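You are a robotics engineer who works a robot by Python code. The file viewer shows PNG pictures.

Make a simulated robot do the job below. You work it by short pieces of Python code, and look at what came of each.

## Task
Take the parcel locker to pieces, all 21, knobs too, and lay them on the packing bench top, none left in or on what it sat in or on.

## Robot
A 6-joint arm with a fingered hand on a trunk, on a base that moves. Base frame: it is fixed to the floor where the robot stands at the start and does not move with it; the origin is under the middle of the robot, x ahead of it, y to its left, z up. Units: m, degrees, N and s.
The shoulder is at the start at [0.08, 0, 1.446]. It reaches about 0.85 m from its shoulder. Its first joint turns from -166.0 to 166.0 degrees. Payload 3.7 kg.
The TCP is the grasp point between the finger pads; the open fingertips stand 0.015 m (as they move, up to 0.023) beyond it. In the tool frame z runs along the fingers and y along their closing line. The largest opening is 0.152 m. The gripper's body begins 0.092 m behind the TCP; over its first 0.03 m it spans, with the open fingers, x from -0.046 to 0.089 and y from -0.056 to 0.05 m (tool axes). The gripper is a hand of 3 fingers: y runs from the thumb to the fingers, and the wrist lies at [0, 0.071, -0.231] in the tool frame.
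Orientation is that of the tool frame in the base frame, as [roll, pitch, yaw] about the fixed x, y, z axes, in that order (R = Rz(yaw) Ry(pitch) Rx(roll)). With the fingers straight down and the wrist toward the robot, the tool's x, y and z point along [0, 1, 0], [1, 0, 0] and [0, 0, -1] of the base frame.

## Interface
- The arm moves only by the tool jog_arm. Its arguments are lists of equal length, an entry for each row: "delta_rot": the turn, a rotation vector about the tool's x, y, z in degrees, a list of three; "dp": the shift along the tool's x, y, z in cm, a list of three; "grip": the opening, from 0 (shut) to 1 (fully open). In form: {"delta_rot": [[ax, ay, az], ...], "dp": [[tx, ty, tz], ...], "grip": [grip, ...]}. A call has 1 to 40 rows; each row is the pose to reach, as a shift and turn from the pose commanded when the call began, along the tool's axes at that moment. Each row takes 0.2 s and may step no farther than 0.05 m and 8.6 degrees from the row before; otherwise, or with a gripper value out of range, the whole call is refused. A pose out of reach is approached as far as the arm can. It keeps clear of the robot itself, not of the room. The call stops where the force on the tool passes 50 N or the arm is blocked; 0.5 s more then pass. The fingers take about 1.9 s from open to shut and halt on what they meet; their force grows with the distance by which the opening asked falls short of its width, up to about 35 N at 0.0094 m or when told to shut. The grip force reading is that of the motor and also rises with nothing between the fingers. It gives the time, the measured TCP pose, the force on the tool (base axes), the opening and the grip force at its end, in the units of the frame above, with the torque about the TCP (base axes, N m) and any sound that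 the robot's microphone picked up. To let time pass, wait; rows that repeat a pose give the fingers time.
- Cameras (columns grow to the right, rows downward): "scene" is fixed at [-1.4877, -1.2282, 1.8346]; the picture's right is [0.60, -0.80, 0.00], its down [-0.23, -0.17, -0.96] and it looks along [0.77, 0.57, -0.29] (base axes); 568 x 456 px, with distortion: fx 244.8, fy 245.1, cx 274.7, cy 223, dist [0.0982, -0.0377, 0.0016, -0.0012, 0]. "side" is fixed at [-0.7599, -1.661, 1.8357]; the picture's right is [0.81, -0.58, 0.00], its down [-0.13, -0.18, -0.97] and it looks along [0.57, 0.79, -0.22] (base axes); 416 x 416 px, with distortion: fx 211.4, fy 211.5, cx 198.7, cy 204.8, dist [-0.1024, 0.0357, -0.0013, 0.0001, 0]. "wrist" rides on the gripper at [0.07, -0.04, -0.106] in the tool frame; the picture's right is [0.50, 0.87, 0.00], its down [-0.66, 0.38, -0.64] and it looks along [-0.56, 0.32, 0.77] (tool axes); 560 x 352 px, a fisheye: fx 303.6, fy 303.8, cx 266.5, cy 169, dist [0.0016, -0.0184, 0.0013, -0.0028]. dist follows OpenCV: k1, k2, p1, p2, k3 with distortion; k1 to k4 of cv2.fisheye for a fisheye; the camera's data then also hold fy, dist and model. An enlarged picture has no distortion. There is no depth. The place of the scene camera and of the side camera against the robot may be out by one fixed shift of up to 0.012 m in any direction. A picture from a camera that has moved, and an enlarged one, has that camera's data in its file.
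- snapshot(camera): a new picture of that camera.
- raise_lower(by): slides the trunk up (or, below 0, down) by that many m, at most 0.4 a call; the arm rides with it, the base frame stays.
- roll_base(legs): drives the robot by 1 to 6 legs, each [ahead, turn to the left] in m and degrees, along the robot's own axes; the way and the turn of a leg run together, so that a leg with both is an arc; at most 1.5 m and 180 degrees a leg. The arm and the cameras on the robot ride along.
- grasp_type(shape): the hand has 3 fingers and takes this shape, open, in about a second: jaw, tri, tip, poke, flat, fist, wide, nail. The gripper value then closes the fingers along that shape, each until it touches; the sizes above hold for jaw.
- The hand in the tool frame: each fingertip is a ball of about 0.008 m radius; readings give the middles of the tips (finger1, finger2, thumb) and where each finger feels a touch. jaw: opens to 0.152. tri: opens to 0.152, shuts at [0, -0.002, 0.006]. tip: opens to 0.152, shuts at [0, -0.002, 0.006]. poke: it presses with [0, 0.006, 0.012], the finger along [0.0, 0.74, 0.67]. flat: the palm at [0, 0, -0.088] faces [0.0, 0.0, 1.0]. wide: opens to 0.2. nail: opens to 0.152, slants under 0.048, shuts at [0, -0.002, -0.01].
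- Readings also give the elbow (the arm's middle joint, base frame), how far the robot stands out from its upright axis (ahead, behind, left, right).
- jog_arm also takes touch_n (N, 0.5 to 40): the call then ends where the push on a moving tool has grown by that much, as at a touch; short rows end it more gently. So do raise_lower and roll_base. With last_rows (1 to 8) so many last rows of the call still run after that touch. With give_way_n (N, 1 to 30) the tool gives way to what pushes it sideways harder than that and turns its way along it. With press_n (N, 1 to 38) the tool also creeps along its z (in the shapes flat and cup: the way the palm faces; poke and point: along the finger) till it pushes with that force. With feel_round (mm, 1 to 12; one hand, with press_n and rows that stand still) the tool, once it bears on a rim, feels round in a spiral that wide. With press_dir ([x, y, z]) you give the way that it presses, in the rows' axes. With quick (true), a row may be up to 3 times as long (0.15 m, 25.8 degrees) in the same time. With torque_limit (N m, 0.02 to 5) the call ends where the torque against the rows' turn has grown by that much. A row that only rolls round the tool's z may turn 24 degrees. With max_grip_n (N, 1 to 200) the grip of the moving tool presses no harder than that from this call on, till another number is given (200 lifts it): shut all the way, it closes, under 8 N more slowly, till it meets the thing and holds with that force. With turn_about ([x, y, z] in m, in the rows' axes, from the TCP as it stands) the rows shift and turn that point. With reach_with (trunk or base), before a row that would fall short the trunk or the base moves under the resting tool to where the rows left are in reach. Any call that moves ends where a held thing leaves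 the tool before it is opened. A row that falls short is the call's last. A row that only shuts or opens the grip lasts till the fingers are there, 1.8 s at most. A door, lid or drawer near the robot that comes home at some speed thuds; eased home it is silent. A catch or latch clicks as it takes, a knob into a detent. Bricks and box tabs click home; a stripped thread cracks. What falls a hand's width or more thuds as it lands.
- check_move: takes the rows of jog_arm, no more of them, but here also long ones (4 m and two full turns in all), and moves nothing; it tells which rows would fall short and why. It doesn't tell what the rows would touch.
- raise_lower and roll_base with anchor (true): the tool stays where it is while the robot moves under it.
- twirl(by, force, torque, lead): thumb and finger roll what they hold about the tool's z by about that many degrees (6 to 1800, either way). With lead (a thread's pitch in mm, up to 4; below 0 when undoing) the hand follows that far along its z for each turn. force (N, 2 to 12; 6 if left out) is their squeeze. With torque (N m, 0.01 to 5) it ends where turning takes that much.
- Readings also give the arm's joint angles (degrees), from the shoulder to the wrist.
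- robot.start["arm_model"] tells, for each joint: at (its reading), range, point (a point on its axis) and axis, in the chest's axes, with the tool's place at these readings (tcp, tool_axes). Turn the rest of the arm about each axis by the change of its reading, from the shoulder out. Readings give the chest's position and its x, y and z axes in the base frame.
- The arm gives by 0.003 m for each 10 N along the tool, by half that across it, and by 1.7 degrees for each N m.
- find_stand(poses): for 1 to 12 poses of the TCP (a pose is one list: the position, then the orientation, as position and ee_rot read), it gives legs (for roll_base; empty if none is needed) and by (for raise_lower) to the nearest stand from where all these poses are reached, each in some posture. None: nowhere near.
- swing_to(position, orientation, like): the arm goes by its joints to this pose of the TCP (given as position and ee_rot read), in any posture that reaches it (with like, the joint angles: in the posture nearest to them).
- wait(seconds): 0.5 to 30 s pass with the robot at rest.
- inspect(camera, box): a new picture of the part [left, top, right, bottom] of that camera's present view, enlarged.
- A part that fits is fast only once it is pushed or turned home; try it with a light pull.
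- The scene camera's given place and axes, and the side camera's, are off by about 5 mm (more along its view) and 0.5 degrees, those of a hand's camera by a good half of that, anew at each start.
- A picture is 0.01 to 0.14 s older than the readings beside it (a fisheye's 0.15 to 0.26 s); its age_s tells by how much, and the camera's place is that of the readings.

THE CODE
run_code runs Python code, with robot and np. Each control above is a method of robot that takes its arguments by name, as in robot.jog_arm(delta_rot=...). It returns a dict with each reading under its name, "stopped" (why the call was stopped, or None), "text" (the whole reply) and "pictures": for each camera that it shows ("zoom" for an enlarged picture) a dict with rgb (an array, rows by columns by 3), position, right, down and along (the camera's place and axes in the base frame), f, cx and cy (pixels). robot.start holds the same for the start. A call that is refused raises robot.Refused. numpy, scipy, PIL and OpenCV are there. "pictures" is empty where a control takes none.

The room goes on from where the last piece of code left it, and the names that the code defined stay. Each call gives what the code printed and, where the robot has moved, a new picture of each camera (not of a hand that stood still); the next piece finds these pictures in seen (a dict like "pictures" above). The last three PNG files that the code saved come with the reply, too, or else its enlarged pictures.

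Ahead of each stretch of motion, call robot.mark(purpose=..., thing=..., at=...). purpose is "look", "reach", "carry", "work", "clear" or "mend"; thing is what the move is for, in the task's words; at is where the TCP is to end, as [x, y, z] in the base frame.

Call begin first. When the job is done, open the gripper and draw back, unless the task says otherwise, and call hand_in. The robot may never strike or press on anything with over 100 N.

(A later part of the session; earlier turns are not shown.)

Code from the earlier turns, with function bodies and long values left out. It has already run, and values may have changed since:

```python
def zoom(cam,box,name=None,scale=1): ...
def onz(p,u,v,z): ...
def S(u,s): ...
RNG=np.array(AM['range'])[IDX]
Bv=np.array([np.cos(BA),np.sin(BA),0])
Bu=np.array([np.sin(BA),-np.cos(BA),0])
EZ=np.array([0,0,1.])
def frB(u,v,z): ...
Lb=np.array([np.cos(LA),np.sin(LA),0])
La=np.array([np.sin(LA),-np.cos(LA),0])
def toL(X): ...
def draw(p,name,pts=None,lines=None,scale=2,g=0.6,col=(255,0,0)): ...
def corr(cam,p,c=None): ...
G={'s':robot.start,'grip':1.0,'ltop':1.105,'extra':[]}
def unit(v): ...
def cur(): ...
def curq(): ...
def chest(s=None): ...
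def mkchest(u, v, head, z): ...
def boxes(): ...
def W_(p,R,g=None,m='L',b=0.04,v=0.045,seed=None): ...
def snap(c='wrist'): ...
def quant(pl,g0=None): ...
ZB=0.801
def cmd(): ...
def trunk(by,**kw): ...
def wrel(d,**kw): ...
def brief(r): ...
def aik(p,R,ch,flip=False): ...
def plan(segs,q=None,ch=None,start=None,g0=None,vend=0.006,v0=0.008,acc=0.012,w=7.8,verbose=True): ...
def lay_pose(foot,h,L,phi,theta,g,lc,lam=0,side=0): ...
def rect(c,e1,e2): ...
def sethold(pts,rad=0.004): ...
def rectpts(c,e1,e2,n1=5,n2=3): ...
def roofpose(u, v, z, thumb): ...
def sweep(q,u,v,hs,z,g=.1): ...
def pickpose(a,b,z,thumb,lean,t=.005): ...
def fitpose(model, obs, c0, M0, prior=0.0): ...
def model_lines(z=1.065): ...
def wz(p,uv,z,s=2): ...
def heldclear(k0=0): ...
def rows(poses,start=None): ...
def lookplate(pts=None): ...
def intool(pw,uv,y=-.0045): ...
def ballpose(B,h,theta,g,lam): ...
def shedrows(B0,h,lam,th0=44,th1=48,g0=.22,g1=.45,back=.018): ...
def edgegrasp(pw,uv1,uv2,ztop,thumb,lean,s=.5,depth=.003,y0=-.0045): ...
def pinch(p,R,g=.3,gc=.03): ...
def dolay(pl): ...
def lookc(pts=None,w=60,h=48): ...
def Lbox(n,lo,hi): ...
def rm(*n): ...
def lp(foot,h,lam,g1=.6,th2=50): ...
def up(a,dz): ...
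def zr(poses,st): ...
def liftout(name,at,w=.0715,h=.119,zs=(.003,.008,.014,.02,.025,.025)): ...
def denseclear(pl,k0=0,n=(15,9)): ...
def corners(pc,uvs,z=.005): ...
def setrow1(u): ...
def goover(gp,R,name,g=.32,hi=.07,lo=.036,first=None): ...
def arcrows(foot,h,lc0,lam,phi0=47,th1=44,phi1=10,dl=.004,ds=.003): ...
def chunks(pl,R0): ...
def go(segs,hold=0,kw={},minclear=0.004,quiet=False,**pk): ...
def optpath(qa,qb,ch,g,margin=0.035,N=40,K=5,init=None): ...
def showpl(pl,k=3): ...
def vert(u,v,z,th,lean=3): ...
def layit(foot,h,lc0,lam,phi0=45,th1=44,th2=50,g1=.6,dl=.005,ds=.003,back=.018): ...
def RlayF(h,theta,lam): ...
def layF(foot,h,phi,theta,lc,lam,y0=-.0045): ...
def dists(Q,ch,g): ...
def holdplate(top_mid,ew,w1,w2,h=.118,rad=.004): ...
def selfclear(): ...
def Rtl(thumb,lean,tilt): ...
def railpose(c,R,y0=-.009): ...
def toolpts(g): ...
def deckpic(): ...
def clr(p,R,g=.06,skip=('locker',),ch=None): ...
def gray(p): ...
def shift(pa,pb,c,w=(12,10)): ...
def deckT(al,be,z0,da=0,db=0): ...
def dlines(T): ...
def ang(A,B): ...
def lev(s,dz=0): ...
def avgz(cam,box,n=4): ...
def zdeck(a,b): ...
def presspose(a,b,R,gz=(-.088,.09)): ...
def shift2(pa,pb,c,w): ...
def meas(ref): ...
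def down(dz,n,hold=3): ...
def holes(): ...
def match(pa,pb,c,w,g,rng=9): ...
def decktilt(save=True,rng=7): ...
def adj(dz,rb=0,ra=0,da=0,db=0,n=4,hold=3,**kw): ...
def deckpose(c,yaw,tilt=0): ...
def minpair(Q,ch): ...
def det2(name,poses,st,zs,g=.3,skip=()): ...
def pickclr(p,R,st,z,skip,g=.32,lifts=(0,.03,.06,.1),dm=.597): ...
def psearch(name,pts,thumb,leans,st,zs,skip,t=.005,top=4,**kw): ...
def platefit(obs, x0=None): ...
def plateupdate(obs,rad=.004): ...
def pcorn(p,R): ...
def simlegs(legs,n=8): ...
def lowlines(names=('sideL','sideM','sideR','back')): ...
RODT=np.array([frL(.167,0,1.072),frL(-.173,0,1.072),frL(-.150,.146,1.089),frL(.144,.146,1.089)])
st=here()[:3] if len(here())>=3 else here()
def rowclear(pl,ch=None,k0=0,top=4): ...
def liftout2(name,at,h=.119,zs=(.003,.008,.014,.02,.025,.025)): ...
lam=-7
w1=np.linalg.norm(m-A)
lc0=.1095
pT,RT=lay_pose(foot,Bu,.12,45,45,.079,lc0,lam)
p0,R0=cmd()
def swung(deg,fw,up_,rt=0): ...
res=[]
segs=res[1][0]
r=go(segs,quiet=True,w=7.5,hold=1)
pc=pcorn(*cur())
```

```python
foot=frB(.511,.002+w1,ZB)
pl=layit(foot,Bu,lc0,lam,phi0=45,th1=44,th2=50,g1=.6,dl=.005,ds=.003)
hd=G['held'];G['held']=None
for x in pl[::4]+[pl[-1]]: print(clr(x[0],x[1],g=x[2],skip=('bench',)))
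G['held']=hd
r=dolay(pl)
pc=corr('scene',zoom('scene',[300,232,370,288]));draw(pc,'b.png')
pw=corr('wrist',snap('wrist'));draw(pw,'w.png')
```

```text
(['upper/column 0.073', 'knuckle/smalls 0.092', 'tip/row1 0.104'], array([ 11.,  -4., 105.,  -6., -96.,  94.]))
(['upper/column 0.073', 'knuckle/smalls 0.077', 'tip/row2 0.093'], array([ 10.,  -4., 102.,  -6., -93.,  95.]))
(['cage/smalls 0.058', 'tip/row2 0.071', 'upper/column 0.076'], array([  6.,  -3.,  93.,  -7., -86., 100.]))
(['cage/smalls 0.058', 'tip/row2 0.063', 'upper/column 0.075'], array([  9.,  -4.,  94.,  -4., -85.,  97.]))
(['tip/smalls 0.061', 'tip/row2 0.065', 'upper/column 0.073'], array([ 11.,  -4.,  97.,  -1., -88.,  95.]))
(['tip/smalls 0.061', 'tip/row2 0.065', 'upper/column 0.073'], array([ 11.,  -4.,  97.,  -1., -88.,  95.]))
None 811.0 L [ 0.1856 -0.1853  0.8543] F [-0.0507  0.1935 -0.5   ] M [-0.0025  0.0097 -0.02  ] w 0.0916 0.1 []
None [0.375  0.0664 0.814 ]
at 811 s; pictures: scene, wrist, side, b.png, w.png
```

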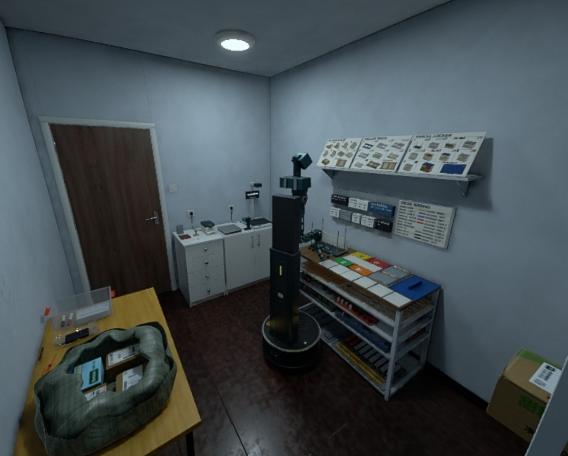

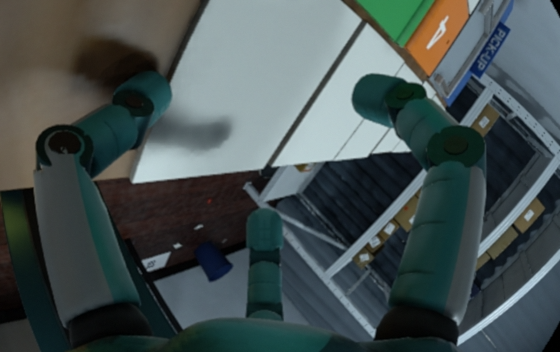

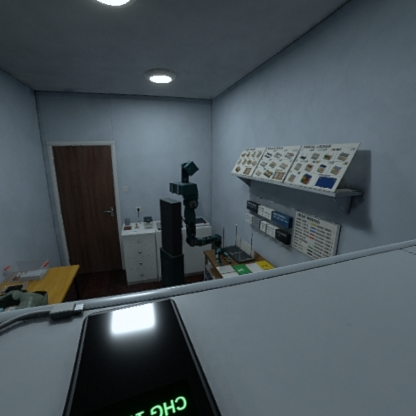

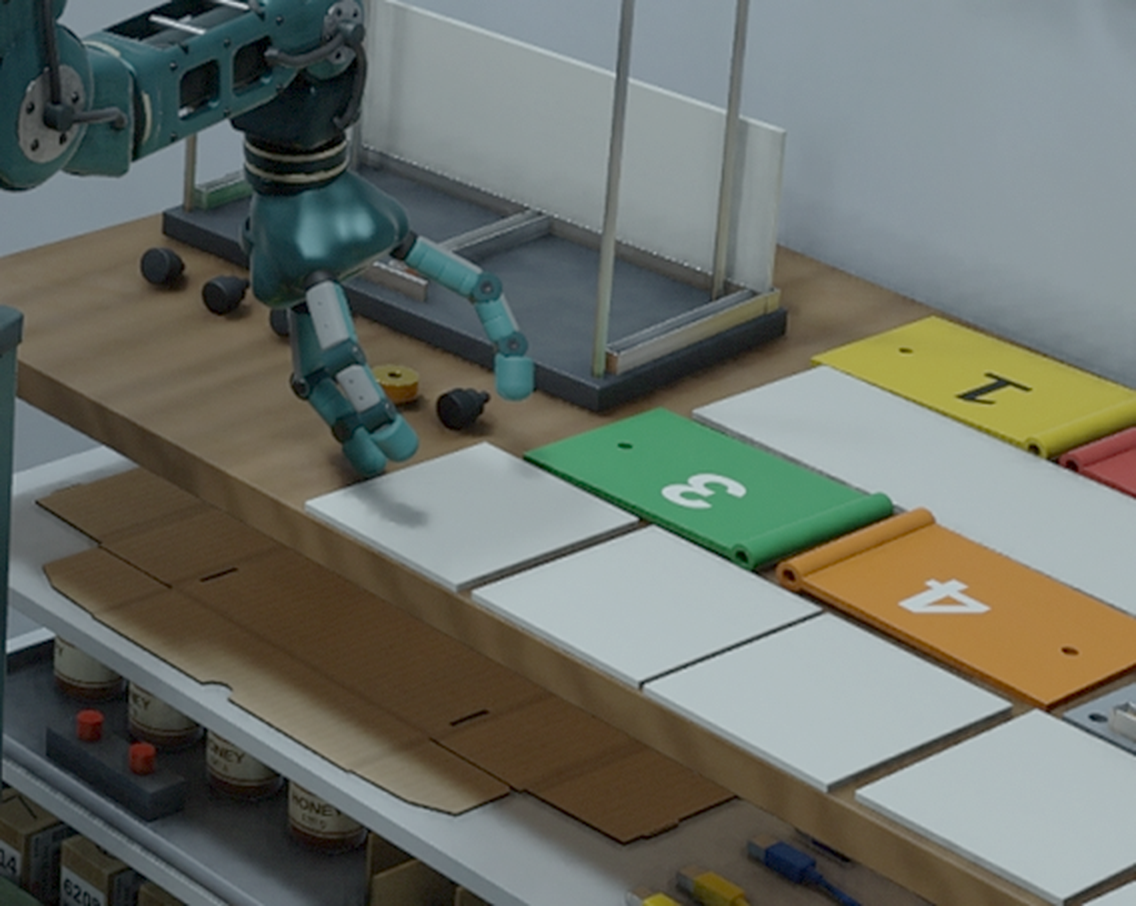

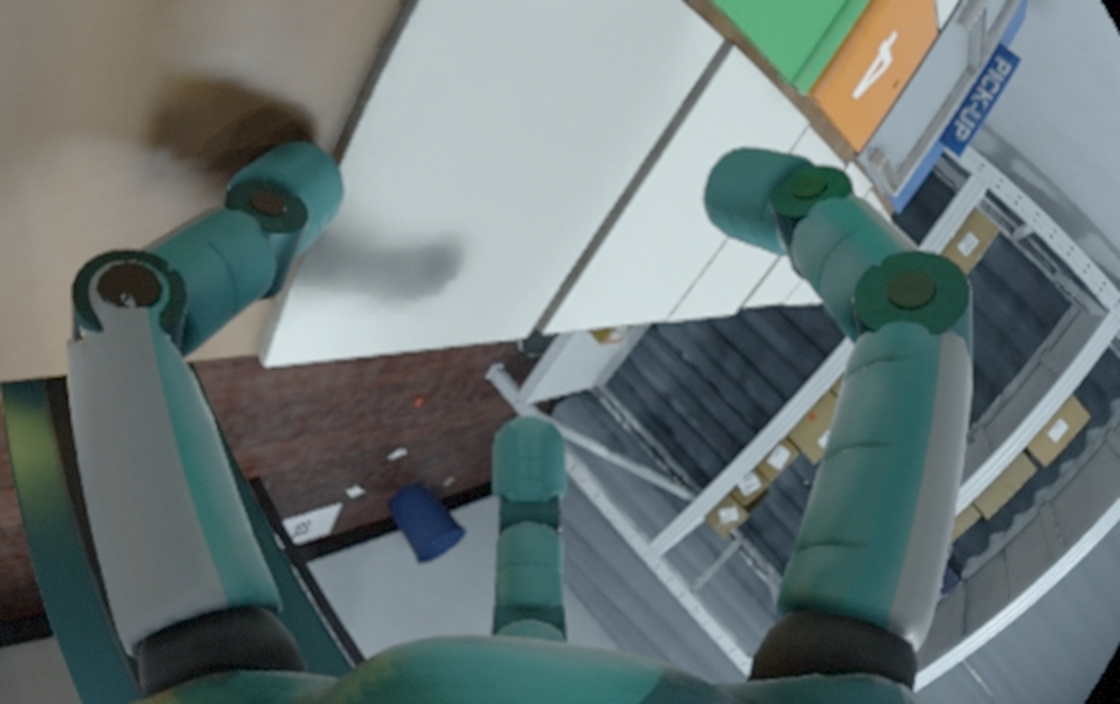

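```python
corners(pc,[(305,503),(484,442),(637,519),(457,586),(472,591),(525,455)])
corners(pw,[(266,366),(531,337),(726,42)])
setrow1(.383);bn=[b[0] for b in boxes()]+['column'];print(bn)
for th,nm in ((-Lb,'-Lb'),(Lb,'+Lb')):
 for lean in (-40,-30,-20,-10,0,10,20,30,40):
  o=[]
  for cz in (1.438,1.40,1.36,1.32,1.28,1.24,1.20,1.16,1.12,1.08):
        gp,R=pickpose(-.003,.165,.929,th,lean)
        x=pickclr(gp,R,st,cz,['back','locker'],g=.3,lifts=(0,.03,.06,.1),dm=.602)
        if x: o.append((cz,x[0],x[1],x[2],x[3]))
  print(nm,lean,o[:1],[(y[0],y[1][0],y[2]) for y in o[1:]])
print(RNG)
```

```text
[0.3869 0.0024] [0.3863 0.1454] [0.506  0.1444] [0.5076 0.0016] [0.5163 0.0042] [0.4121 0.1526] 
[0.3861 0.0034] [0.5068 0.0035] [0.5056 0.1451] 
['bench', 'wall', 'wallbox', 'shelf', 'bracket', 'locker', 'smalls', 'roof', 'sign', 'row34', 'barrels', 'deck', 'back', 'row2', 'barrels2', 'rodFR', 'rodFL', 'rodL', 'rodR', 'row1', 'column']
-Lb -40 [] []
-Lb -30 [] []
-Lb -20 [] []
-Lb -10 [] []
-Lb 0 [] []
-Lb 10 [] []
-Lb 20 [] []
-Lb 30 [] []
-Lb 40 [] []
+Lb -40 [] []
+Lb -30 [] []
+Lb -20 [(1.2, (0.023, 'cam/wallbox'), 1, 0.6, array([ -28.,  -78., -171.]))] []
+Lb -10 [(1.28, (0.021, 'cam/wallbox'), 2, 0.598, array([ -18.,  -76., -170.]))] [(1.24, 0.021, 1), (1.2, 0.021, 0), (1.16, 0.021, 0)]
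+Lb 0 [(1.32, (0.019, 'cam/wallbox'), 3, 0.597, array([  -8.,  -73., -169.]))] [(1.28, 0.019, 2), (1.24, 0.019, 2), (1.2, 0.019, 2), (1.16, 0.019, 1), (1.12, 0.019, 1)]
+Lb 10 [(1.32, (0.018, 'cam/wallbox'), 2, 0.592, array([   3.,  -73., -169.]))] [(1.28, 0.018, 3), (1.24, 0.018, 3), (1.2, 0.018, 3), (1.16, 0.018, 4), (1.12, 0.018, 4), (1.08, 0.018, 4)]
+Lb 20 [(1.32, (0.016, 'cam/wallbox'), -2, 0.591, array([  14.,  -72., -169.]))] [(1.28, 0.016, 1), (1.24, 0.016, 3), (1.2, 0.016, 4), (1.16, 0.016, 5), (1.12, 0.016, 6), (1.08, 0.016, 7)]
+Lb 30 [(1.32, (-0.001, 'wrist/rodR'), -7, 0.595, array([  25.,  -69., -169.]))] [(1.28, -0.001, -2), (1.24, -0.001, 1), (1.2, -0.001, 4), (1.16, -0.0, 6), (1.12, -0.0, 8), (1.08, -0.0, 9)]
+Lb 40 [(1.28, (-0.025, 'wrist/rodR'), -7, 0.592, array([  34.,  -71., -167.]))] [(1.24, -0.025, -1), (1.2, -0.025, 3), (1.16, -0.028, 6), (1.12, -0.03, 9), (1.08, -0.03, 11)]
[[-164.  164.]
 [ -66.  124.]
 [   2.  147.]
 [-164.  164.]
 [-115.   55.]
 [-172.  172.]]
at 811 s; pictures: none, as the robot has not moved
```

```python
print([j['range'] for j in robot.start['arm_model']['joints']] if 'joints' in robot.start['arm_model'] else robot.start['arm_model'])
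for lean in (0,5,10,15):
  for a_ in (-.003,):
    gp,R=pickpose(a_,.165,.929,Lb,lean)
    for cz in (1.32,1.30,1.28,1.24):
        ch=mkchest(*st,cz);print(lean,cz,[ (aik(gp+dz*EZ,R,ch)[0].round(0)[[2,4,5]],round(aik(gp+dz*EZ,R,ch)[1],3)) for dz in (-.004,.04)])
```

```text
{'at': [-4.42, 50.12, 0.0, 25.16, 3.14, -115.17, 4.72], 'range': [[-164.0, 164.0], [-66.0, 124.0], [0.0, 0.0], [2.0, 147.0], [-164.0, 164.0], [-115.0, 55.0], [-172.0, 172.0]], 'point': [[0.0799, 0.0, 0.0983], [0.0799, 0.0, 0.0001], [0.1583, 0.006, -0.0656], [0.3635, 0.0219, -0.1919], [0.4354, 0.0275, -0.247], [0.607, 0.0408, -0.2922], [0.562, 0.0408, -0.3459]], 'axis': [[0.0, 0.0, -1.0], [0.0771, -0.997, 0.0], [0.0, 0.0, 0.0], [0.0771, -0.997, 0.0], [0.9643, 0.0746, -0.254], [0.0631, -0.9966, -0.053], [-0.6428, 0.0, -0.7661]], 'slides': [False, False, False, False, False, False, False], 'tcp': [0.5363, 0.0408, -0.5228], 'tool_axes': [[0.0, 1.0, 0.0], [1.0, 0.0, 0.0], [0.0, 0.0, -1.0]]}
0 1.32 [(array([  33.,  -54., -166.]), np.float64(0.598)), (array([  42.,  -64., -168.]), np.float64(0.588))]
0 1.3 [(array([  38.,  -59., -167.]), np.float64(0.593)), (array([  45.,  -67., -168.]), np.float64(0.585))]
0 1.28 [(array([  42.,  -63., -167.]), np.float64(0.589)), (array([  47.,  -70., -169.]), np.float64(0.582))]
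0 1.24 [(array([  47.,  -69., -168.]), np.float64(0.582)), (array([  49.,  -75., -169.]), np.float64(0.578))]
5 1.32 [(array([  37.,  -55., -168.]), np.float64(0.595)), (array([  45.,  -64., -169.]), np.float64(0.585))]
5 1.3 [(array([  41.,  -59., -168.]), np.float64(0.59)), (array([  47.,  -67., -169.]), np.float64(0.581))]
5 1.28 [(array([  44.,  -63., -168.]), np.float64(0.586)), (array([  49.,  -70., -169.]), np.float64(0.578))]
5 1.24 [(array([  49.,  -70., -169.]), np.float64(0.579)), (array([  52.,  -76., -169.]), np.float64(0.574))]
10 1.32 [(array([  39.,  -55., -170.]), np.float64(0.593)), (array([  47.,  -64., -169.]), np.float64(0.582))]
10 1.3 [(array([  43.,  -59., -170.]), np.float64(0.588)), (array([  49.,  -67., -169.]), np.float64(0.579))]
10 1.28 [(array([  46.,  -63., -169.]), np.float64(0.583)), (array([  51.,  -70., -169.]), np.float64(0.576))]
10 1.24 [(array([  51.,  -70., -169.]), np.float64(0.576)), (array([  53.,  -75., -169.]), np.float64(0.572))]
15 1.32 [(array([  39.,  -55., -172.]), np.float64(0.592)), (array([  47.,  -63., -170.]), np.float64(0.581))]
15 1.3 [(array([  44.,  -59., -171.]), np.float64(0.587)), (array([  50.,  -67., -170.]), np.float64(0.577))]
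15 1.28 [(array([  47.,  -63., -170.]), np.float64(0.582)), (array([  52.,  -70., -169.]), np.float64(0.574))]
15 1.24 [(array([  51.,  -69., -169.]), np.float64(0.575)), (array([  54.,  -75., -168.]), np.float64(0.57))]
at 811 s; pictures: none, as the robot has not moved
```

```python
lam=0;gp,R=pickpose(-.003,.165,.929,Lb,lam);G['upright']=0;p0,R0=cmd();print(chest()[0],curq().round())
segs=[W_(p0+.035*EZ-.005*Bu,R0,g=.45,b=.025),W_(gp+.168*EZ,R,g=.28,m='O')]
pl=plan(segs,start=cmd(),w=8.0,verbose=True);print(rowclear(pl,k0=2,top=6));showpl(pl,3)
print([len(c) for c in chunks(quant(pl),cmd()[1])])
for dz in (0,.03,.06,.09,.128): print(clr(gp+(.168-dz)*EZ,R,g=.28,ch=mkchest(*st,1.438-dz)))
```

```text
[ 0.1251 -0.2079  1.4381] [ 10.  -5.  98.  -1. -87.  95.]
{'n': 37, 'err': 0.0, 'margin': array([154.,  62.,  41., 141.,   5.,   4.]), 'clear': (0.02, 'cam/wallbox', 36), 'free': (0.01, 'knuckle/wallbox', 36), 'minq5': 65, 'qend': array([   4.,   61.,   43.,   -8.,  -65., -168.])}
[((0.02, 'cam', 35), 'wallbox'), ((0.035, 'cam', 24), 'rodFR'), ((0.04, 'tip', 6), 'smalls'), ((0.046, 'tip', 2), 'row1'), ((0.049, 'tip', 2), 'bench'), ((0.05, 'cam', 29), 'rodR')]
0 [0.411 0.066 0.867] z [ 0.64  0.12 -0.76] thumb [-0.77 -0.   -0.64] [ 10.  -4. 101.  -1. -91.  95.] 
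3 [0.388 0.095 0.892] z [ 0.59  0.26 -0.77] thumb [-0.72 -0.26 -0.64] [  8.  -1. 103.   0. -99.  81.] 
6 [0.355 0.134 0.898] z [ 0.46  0.43 -0.78] thumb [-0.54 -0.56 -0.63] [   6.    3.   99.   -0. -105.   59.] 
9 [0.325 0.17  0.905] z [ 0.3   0.54 -0.79] thumb [-0.23 -0.76 -0.61] [   5.    7.   96.   -3. -108.   36.] 
12 [0.298 0.204 0.916] z [ 0.11  0.59 -0.8 ] thumb [ 0.13 -0.81 -0.58] [   4.   12.   92.   -9. -110.   11.] 
15 [0.275 0.237 0.932] z [-0.08  0.56 -0.82] thumb [ 0.48 -0.7  -0.53] [   5.   18.   87.  -14. -109.  -15.] 
18 [0.255 0.268 0.953] z [-0.24  0.47 -0.85] thumb [ 0.76 -0.46 -0.46] [   6.   25.   81.  -19. -106.  -41.] 
21 [0.239 0.294 0.977] z [-0.33  0.34 -0.88] thumb [ 0.91 -0.12 -0.39] [   6.   32.   75.  -22. -100.  -65.] 
24 [0.227 0.317 1.002] z [-0.35  0.19 -0.92] thumb [ 0.92  0.26 -0.3 ] [  6.  38.  69. -23. -92. -88.] 
27 [0.216 0.338 1.029] z [-0.31  0.07 -0.95] thumb [ 0.77  0.61 -0.2 ] [   6.   45.   62.  -21.  -84. -110.] 
30 [0.207 0.359 1.057] z [-0.21 -0.01 -0.98] thumb [ 0.48  0.87 -0.11] [   5.   51.   55.  -17.  -76. -132.] 
33 [0.199 0.38  1.086] z [-0.08 -0.03 -1.  ] thumb [ 0.12  0.99 -0.03] [   4.   57.   48.  -11.  -69. -155.] 
36 [0.194 0.394 1.103] z [ 0.  0. -1.] thumb [-0.09  1.    0.  ] [   4.   61.   43.   -8.  -65. -168.] 
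[23, 14]
(['cam/wallbox 0.019', 'cam/wall 0.074', 'knuckle/rodL 0.100'], array([   4.,   61.,   44.,   -8.,  -65., -168.]))
(['cam/wallbox 0.019', 'cam/wall 0.074', 'knuckle/rodL 0.089'], array([   4.,   61.,   44.,   -8.,  -65., -168.]))
(['cam/wallbox 0.019', 'cam/wall 0.074', 'knuckle/rodL 0.086'], array([   4.,   61.,   44.,   -8.,  -65., -168.]))
(['cam/wallbox 0.019', 'tip/back 0.061', 'cam/wall 0.074'], array([   4.,   61.,   44.,   -8.,  -65., -168.]))
(['cam/wallbox 0.019', 'tip/back 0.025', 'cam/rodR 0.069'], array([   4.,   61.,   44.,   -8.,  -65., -168.]))
at 811 s; pictures: none, as the robot has not moved
```

```python
robot.mark(purpose='reach',thing='lower back panel',at=[float(x) for x in gp])
r=go(segs,hold=0,w=8.0,quiet=True);brief(r)
assert r['stopped'] is None and np.linalg.norm(r['force'])<2.5 and np.linalg.norm(cur()[0]-segs[-1]['p'])<.004
r=trunk(-.128);brief(r);print(chest()[0],curq().round())
pw=corr('wrist',snap('wrist'));draw(pw,'w.png',lines=lowlines(['back']),pts=RODT)
pz=corr('scene',zoom('scene',[305,210,360,254]));draw(pz,'b.png',lines=lowlines(['back']),pts=RODT)
```

```text
None 819.4 L [-0.003   0.1597  1.1041] F [0.6058 0.0552 0.7   ] M [ 0.0005 -0.0412  0.02  ] w 0.0418 0.0 []
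{'stopped': None, 'time': 821.5, 'position': [0.8483, -0.2602, 0.9771], 'force': [0.4, -0.7, 0.7], 'moment': [-0.01, 0.01, -0.01], 'width': 0.0418, 'finger_force': 0.0, 'joint angles': [3.5, 60.4, 0.0, 44.0, -8.4, -65.2, -167.6]} L [-0.0012  0.1603  0.9771] B [0.1962 0.3929 0.9771] chest z 1.3146
   stops so far : 1
None 821.5 L [-0.0012  0.1603  0.9771] F [0.5759 0.5643 0.7   ] M [-0.0071 -0.0122 -0.01  ] w 0.0418 0.0 []
[ 0.1255 -0.2086  1.3146] [   4.   60.   44.   -8.  -65. -168.]
at 821 s; pictures: scene, wrist, side, w.png, b.png
```

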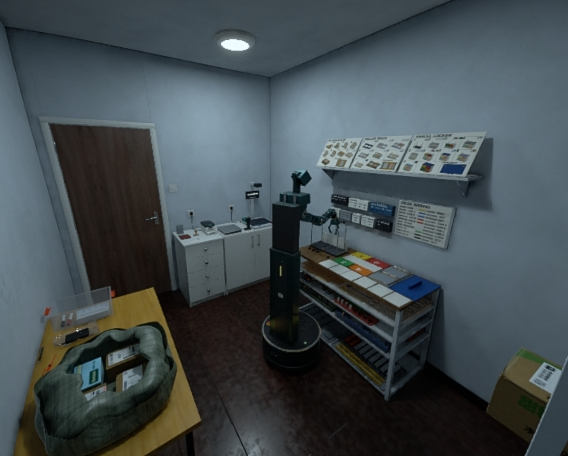

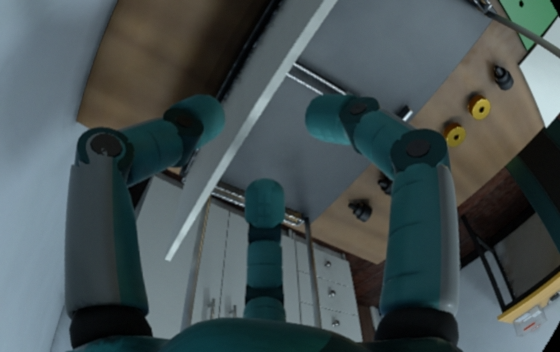

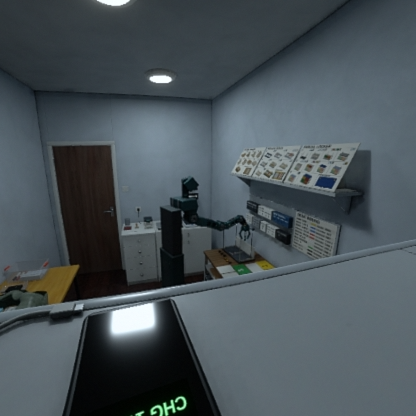

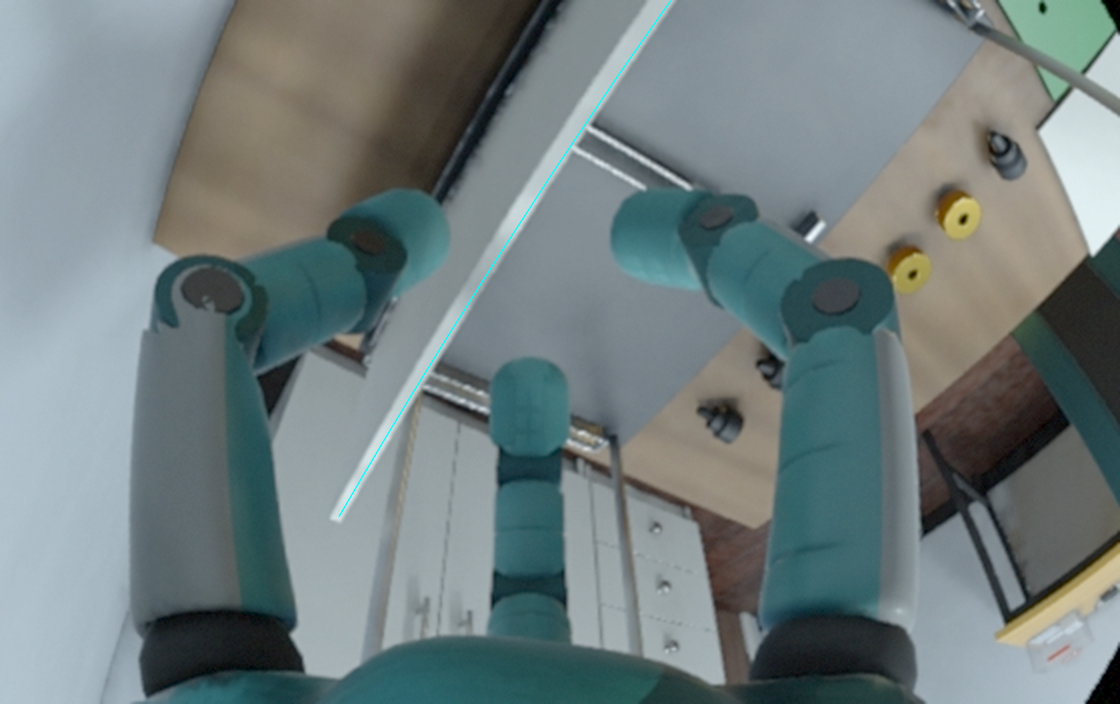

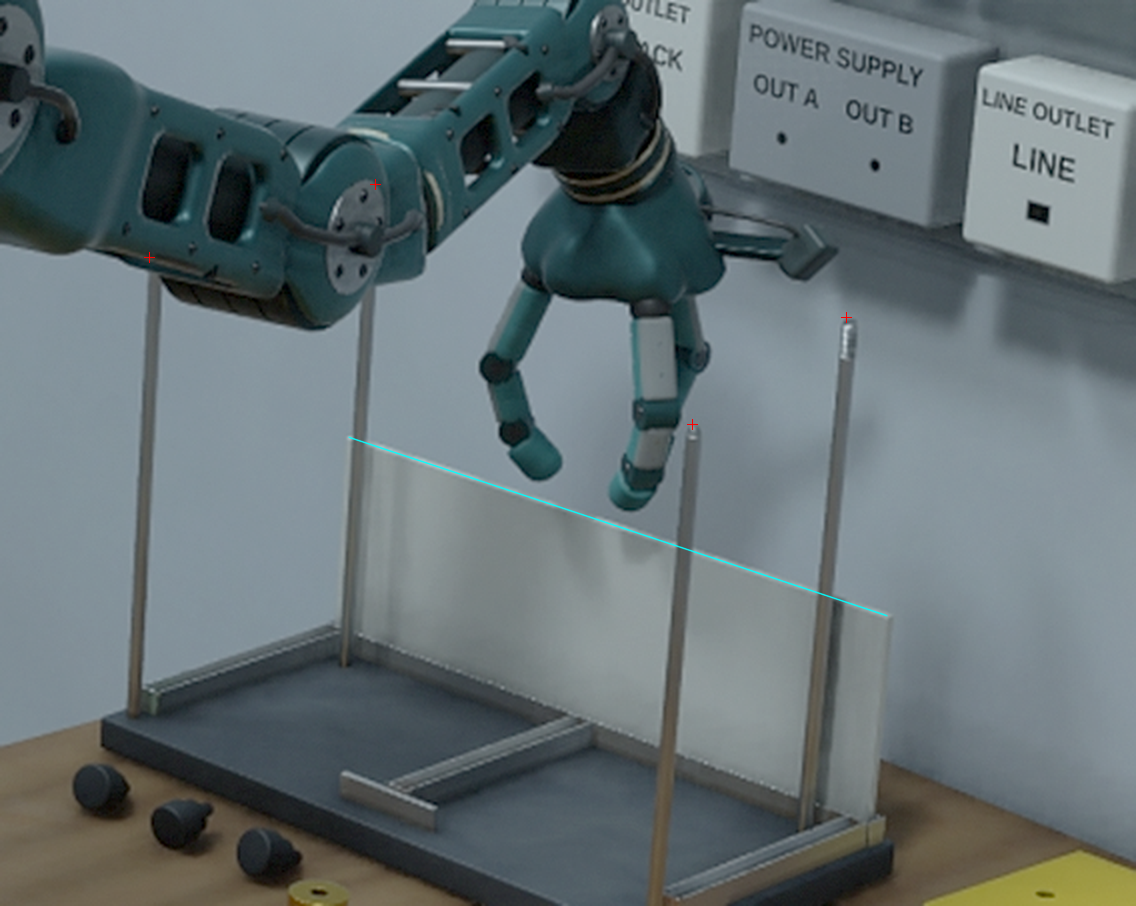

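```python
p,R=edgegrasp(pw,(336,520),(659,11),.9383,Lb,lam,s=.5,depth=.0075)
A,B,m=G['edge'];L_=np.linalg.norm(B-A)
print('groove',toL(onz(pw,S(660,2),S(170,2),.831)),toL(onz(pw,S(620,2),S(175,2),.831)))
print('scene ends',toL(onz(pz,S(350,2),S(437,2),.9383)),toL(onz(pz,S(890,2),S(615,2),.9383)))
s=(-.0035-toL(A)[0])/L_
p,R=edgegrasp(pw,(336,520),(659,11),.9383,Lb,lam,s=s,depth=.0075)
A,B,m=G['edge'];e=unit(B-A);G['edge']=(m-e*.1715,m+e*.1715,m)
x=pickclr(p,R,st,chest()[0][2],['back','locker'],g=.28,lifts=(0,.015,.03),dm=.61);print(toL(p),x)
print(robot.check_move(**rows([(p,R,.28)],cmd()))['text'])
```

```text
ends [-0.179   0.165   0.9383] [0.0631 0.1656 0.9383] len 0.24211959701663915 yaw off 0.13322512308605694
groove [-0.0006  0.0963  0.831 ] [-0.0125  0.1106  0.831 ]
scene ends [-0.1741  0.1658  0.9383] [0.169  0.1669 0.9383]
ends [-0.179   0.165   0.9383] [0.0631 0.1656 0.9383] len 0.24211959701663915 yaw off 0.13322512308605694
[-0.0035  0.1609  0.9308] ((0.023, 'cam/wallbox'), 5, 0.596, array([  -8.,  -62., -167.]))
every row is in reach
fingertips at the last pose, as now bent (base frame): [[0.829, -0.278, 0.923], [0.842, -0.228, 0.923], [0.879, -0.264, 0.923]]
at 821 s; pictures: scene, wrist, side
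```

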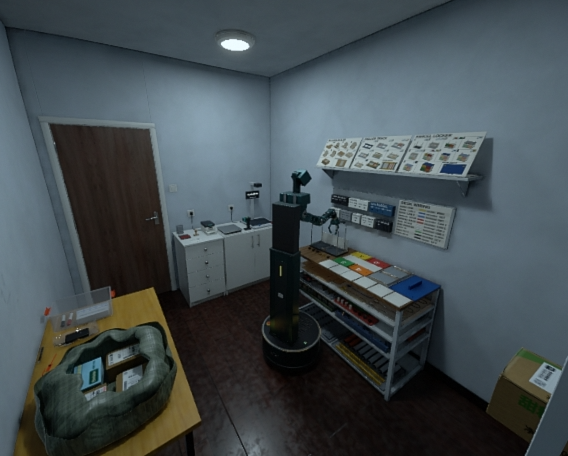

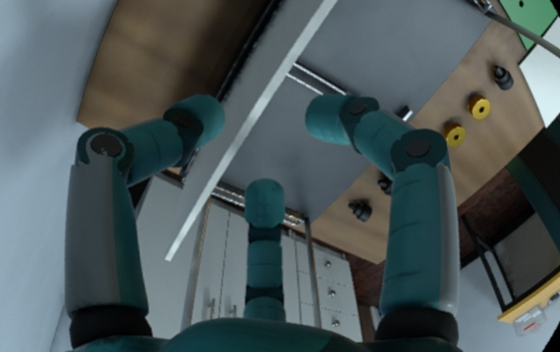

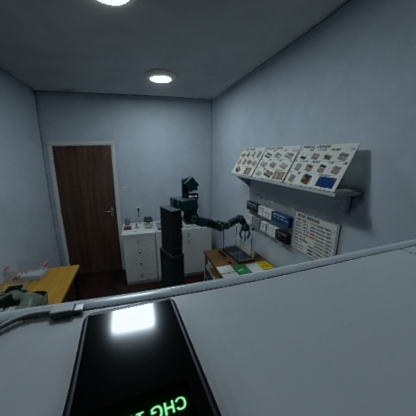

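```python
p=p-.0017*La;A,B,m=G['edge'];G['edge']=(A-.0017*La,B-.0017*La,m-.0017*La)
r=pinch(p,R,g=.28,gc=0.0);print(chest()[0],curq().round())
pw2=corr('wrist',snap('wrist'));draw(pw2,'w.png',lines=[list(G['edge'][:2])])
pz=corr('scene',zoom('scene',[305,210,360,254]));draw(pz,'b.png',pts=[cur()[0]])
```

```text
None 823.8 L [-0.007   0.1599  0.9287] F [-1.0019  0.668   0.6   ] M [ 0.0071  0.0122 -0.01  ] w 0.0417 0.1 []
None 826.7 L [-0.0069  0.1618  0.929 ] F [ 0.1819 -1.0895 -0.3   ] M [-0.0606 -0.0055  0.03  ] w 0.0066 35.5 []
[[0.005, 0.0037, 0.0048], [-0.0066, 0.0031, 0.0032], [-0.0004, -0.0135, 0.0057]] [[0.0026, 0.0003, 0.0061], None, [-0.0003, -0.008, 0.0061]]
[ 0.1259 -0.2089  1.3145] [   3.   61.   33.   -9.  -55. -166.]
at 827 s; pictures: scene, wrist, side, w.png, b.png
```

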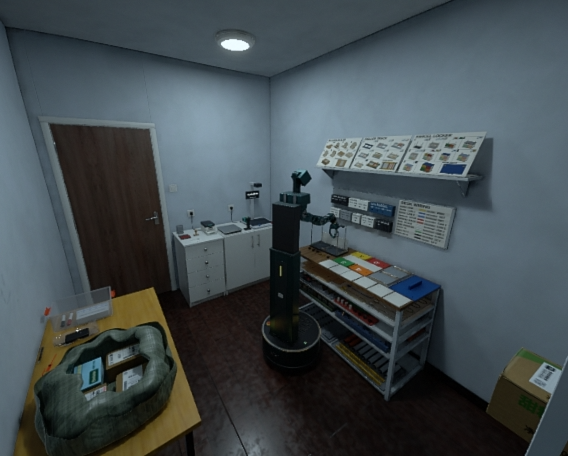

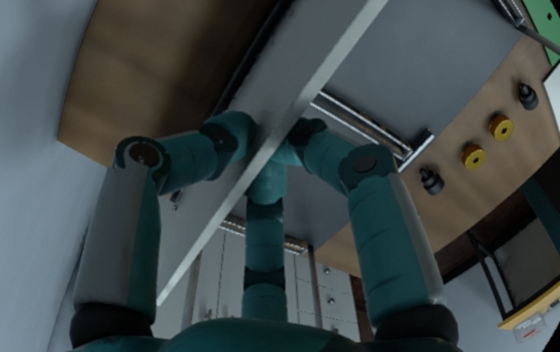

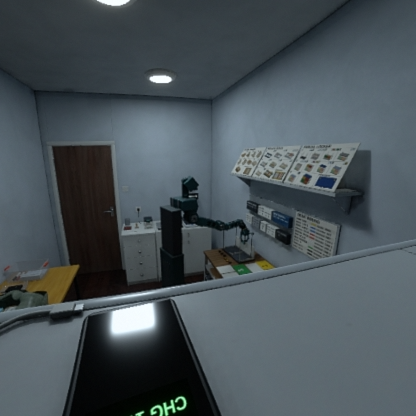

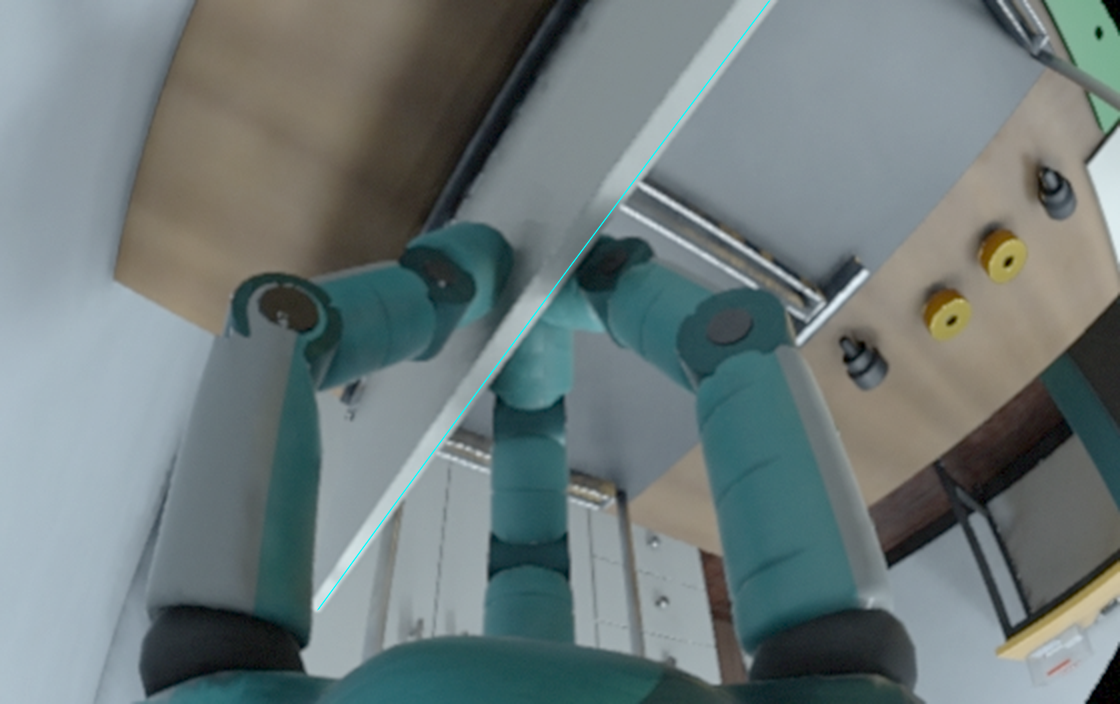

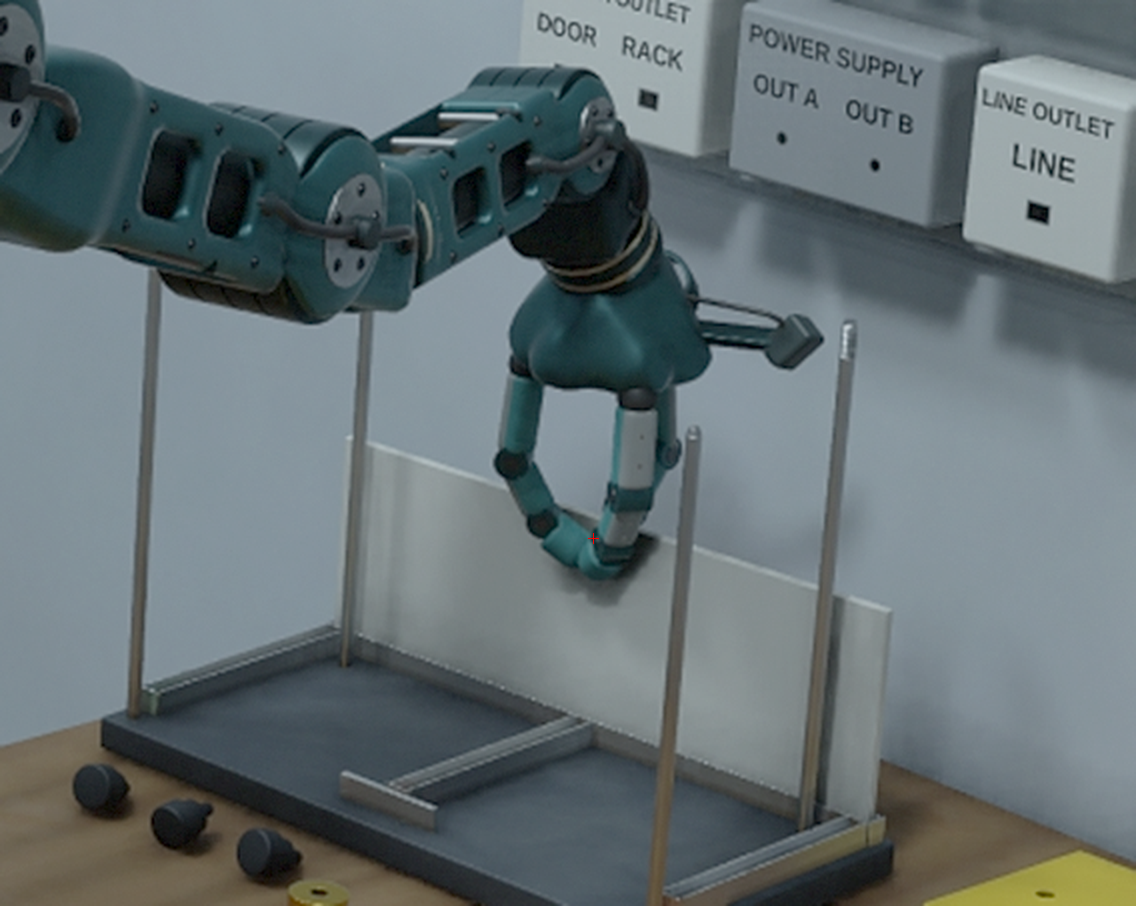

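```python
print('knob heads');corners(pw2,[(1060,205),(869,372),(1002,256),(948,314)],z=.011)
corners(pw,[(1011,162),(728,425),(958,213),(910,268)],z=.011)
corners(pz,[(97,790),(178,825),(262,855)],z=.011)
print('bench edge');corners(pw2,[(1115,297),(880,497),(1043,367)],z=0);corners(pw,[(1088,255),(920,410),(757,527),(640,480)],z=0)
rm('back');bn=[b[0] for b in boxes()]+['column']
A,B,m=G['edge'];P_,R_=cur();e=unit(B-A);c=P_+R_@np.array([0,-.0045,.005]);m=A+e*((c-A)@e);w1=np.linalg.norm(m-A);w2=np.linalg.norm(B-m)
m=m+R_[:,1]*(-.005-(m-P_)@R_[:,1]);holdplate(m+.001*EZ,e,w1,w2,.119,.002);print(w1,w2,G['plate'])
lc0=.1065;foot=frB(.195,.127,ZB)
pT,RT=lay_pose(foot,Bv,.12,45,45,.079,lc0,lam);print(pcorn(pT,RT))
lay=layit(foot,Bv,lc0,lam)
for cz in (1.42,1.44,1.46,1.48,1.50):
    ch=mkchest(*st,cz);print(cz,clr(pT+.018*EZ,RT,ch=ch,skip=('bench',)),round(aik(pT,RT,ch)[1],3))
    hd=G['held'];G['held']=None;print('    ',clr(lay[-1][0],lay[-1][1],g=.6,ch=ch,skip=('bench',)),clr(lay[-7][0],lay[-7][1],g=.22,ch=ch,skip=('bench',)));G['held']=hd
```

```text
knob heads
[0.3461 0.1561] [0.194  0.1644] [0.2972 0.1619] [0.2512 0.1573] 
[0.349  0.1565] [0.0879 0.1536] [0.2992 0.1591] [0.2525 0.1539] 
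[0.092  0.1505] [0.1486 0.1546] [0.1997 0.164 ] 
bench edge
[0.3686 0.0138] [0.1228 0.0146] [0.2871 0.0159] 
[0.3792 0.0054] [0.1847 0.0066] [0.0003 0.0064] [-0.0036  0.153 ] 
0.16981339541822518 0.17318660458177487 {'top': array([ 0.0001, -0.005 , -0.0103]), 'ew': array([1.    , 0.0059, 0.0053]), 'dn': array([-0.0052, -0.0035,  1.    ]), 'w1': np.float64(0.16981339541822518), 'w2': np.float64(0.17318660458177487), 'h': 0.119}
[array([0.3647, 0.0395, 0.8885]), array([0.3654, 0.1234, 0.804 ]), array([0.0217, 0.0422, 0.8886]), array([0.0224, 0.1261, 0.8042])]
1.42 (['held/smalls 0.009', 'held/row1 0.022', 'held/row2 0.046'], array([ -25.,  -10.,  116.,   -4., -102.,   44.])) 0.401
     (['upper/column 0.047', 'tip/smalls 0.082', 'tip/row1 0.145'], array([-25., -10., 107.,   0., -97.,  45.])) (['upper/column 0.033', 'tip/smalls 0.091', 'knuckle/row1 0.151'], array([-31., -13., 103.,  -5., -87.,  51.]))
1.44 (['held/smalls 0.009', 'held/row1 0.022', 'held/row2 0.046'], array([-25., -10., 111.,  -4., -98.,  45.])) 0.417
     (['upper/column 0.048', 'tip/smalls 0.082', 'tip/row1 0.145'], array([-25., -10., 103.,   0., -93.,  45.])) (['upper/column 0.036', 'tip/smalls 0.091', 'knuckle/row1 0.151'], array([-31., -13.,  99.,  -5., -82.,  51.]))
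1.46 (['held/smalls 0.009', 'held/row1 0.022', 'held/row2 0.046'], array([-25., -10., 107.,  -4., -94.,  45.])) 0.434
     (['upper/column 0.050', 'tip/smalls 0.082', 'tip/row1 0.145'], array([-25., -10.,  98.,   0., -88.,  45.])) (['upper/column 0.040', 'tip/smalls 0.091', 'knuckle/row1 0.151'], array([-31., -12.,  93.,  -5., -78.,  51.]))
1.48 (['held/smalls 0.009', 'held/row1 0.022', 'held/row2 0.046'], array([-25., -10., 103.,  -4., -89.,  45.])) 0.451
     (['upper/column 0.054', 'tip/smalls 0.082', 'tip/row1 0.145'], array([-25.,  -9.,  93.,   0., -84.,  45.])) (['upper/column 0.045', 'tip/smalls 0.091', 'knuckle/row1 0.151'], array([-31., -11.,  88.,  -5., -74.,  52.]))
1.5 (['held/smalls 0.009', 'held/row1 0.022', 'held/row2 0.046'], array([-25., -10.,  98.,  -4., -85.,  45.])) 0.468
     (['upper/column 0.059', 'tip/smalls 0.082', 'tip/row1 0.145'], array([-25.,  -8.,  87.,   0., -79.,  45.])) (['upper/column 0.052', 'tip/smalls 0.091', 'knuckle/row1 0.151'], array([-31.,  -9.,  82.,  -5., -69.,  52.]))
at 827 s; pictures: none, as the robot has not moved
```

```python
robot.mark(purpose='carry',thing='lower back panel',at=[float(x) for x in pT])
r=wrel([z*EZ for z in (.003,.008,.014,.02,.027,.034,.04,.04)],quiet=True,touch_n=7);brief(r);print(r['fingertips'],r.get('touch'))
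C=[frB(*c) for c in pcorn(*cur())]
pz=corr('scene',zoom('scene',[305,210,360,254]));draw(pz,'b.png',pts=C)
pw=corr('wrist',snap('wrist'));draw(pw,'w.png',pts=C)
```

```text
None 829.1 L [-0.0065  0.1608  0.9686] F [-0.3363 -0.2948 -1.8   ] M [-0.0071 -0.0122 -0.01  ] w 0.0069 35.2 []
[[0.005, 0.0037, 0.0048], [-0.0066, 0.0031, 0.0032], [-0.0004, -0.0135, 0.0057]] [[0.0028, 0.0001, 0.0053], None, [0.0001, -0.0074, 0.0057]]
at 829 s; pictures: scene, wrist, side, b.png, w.png
```

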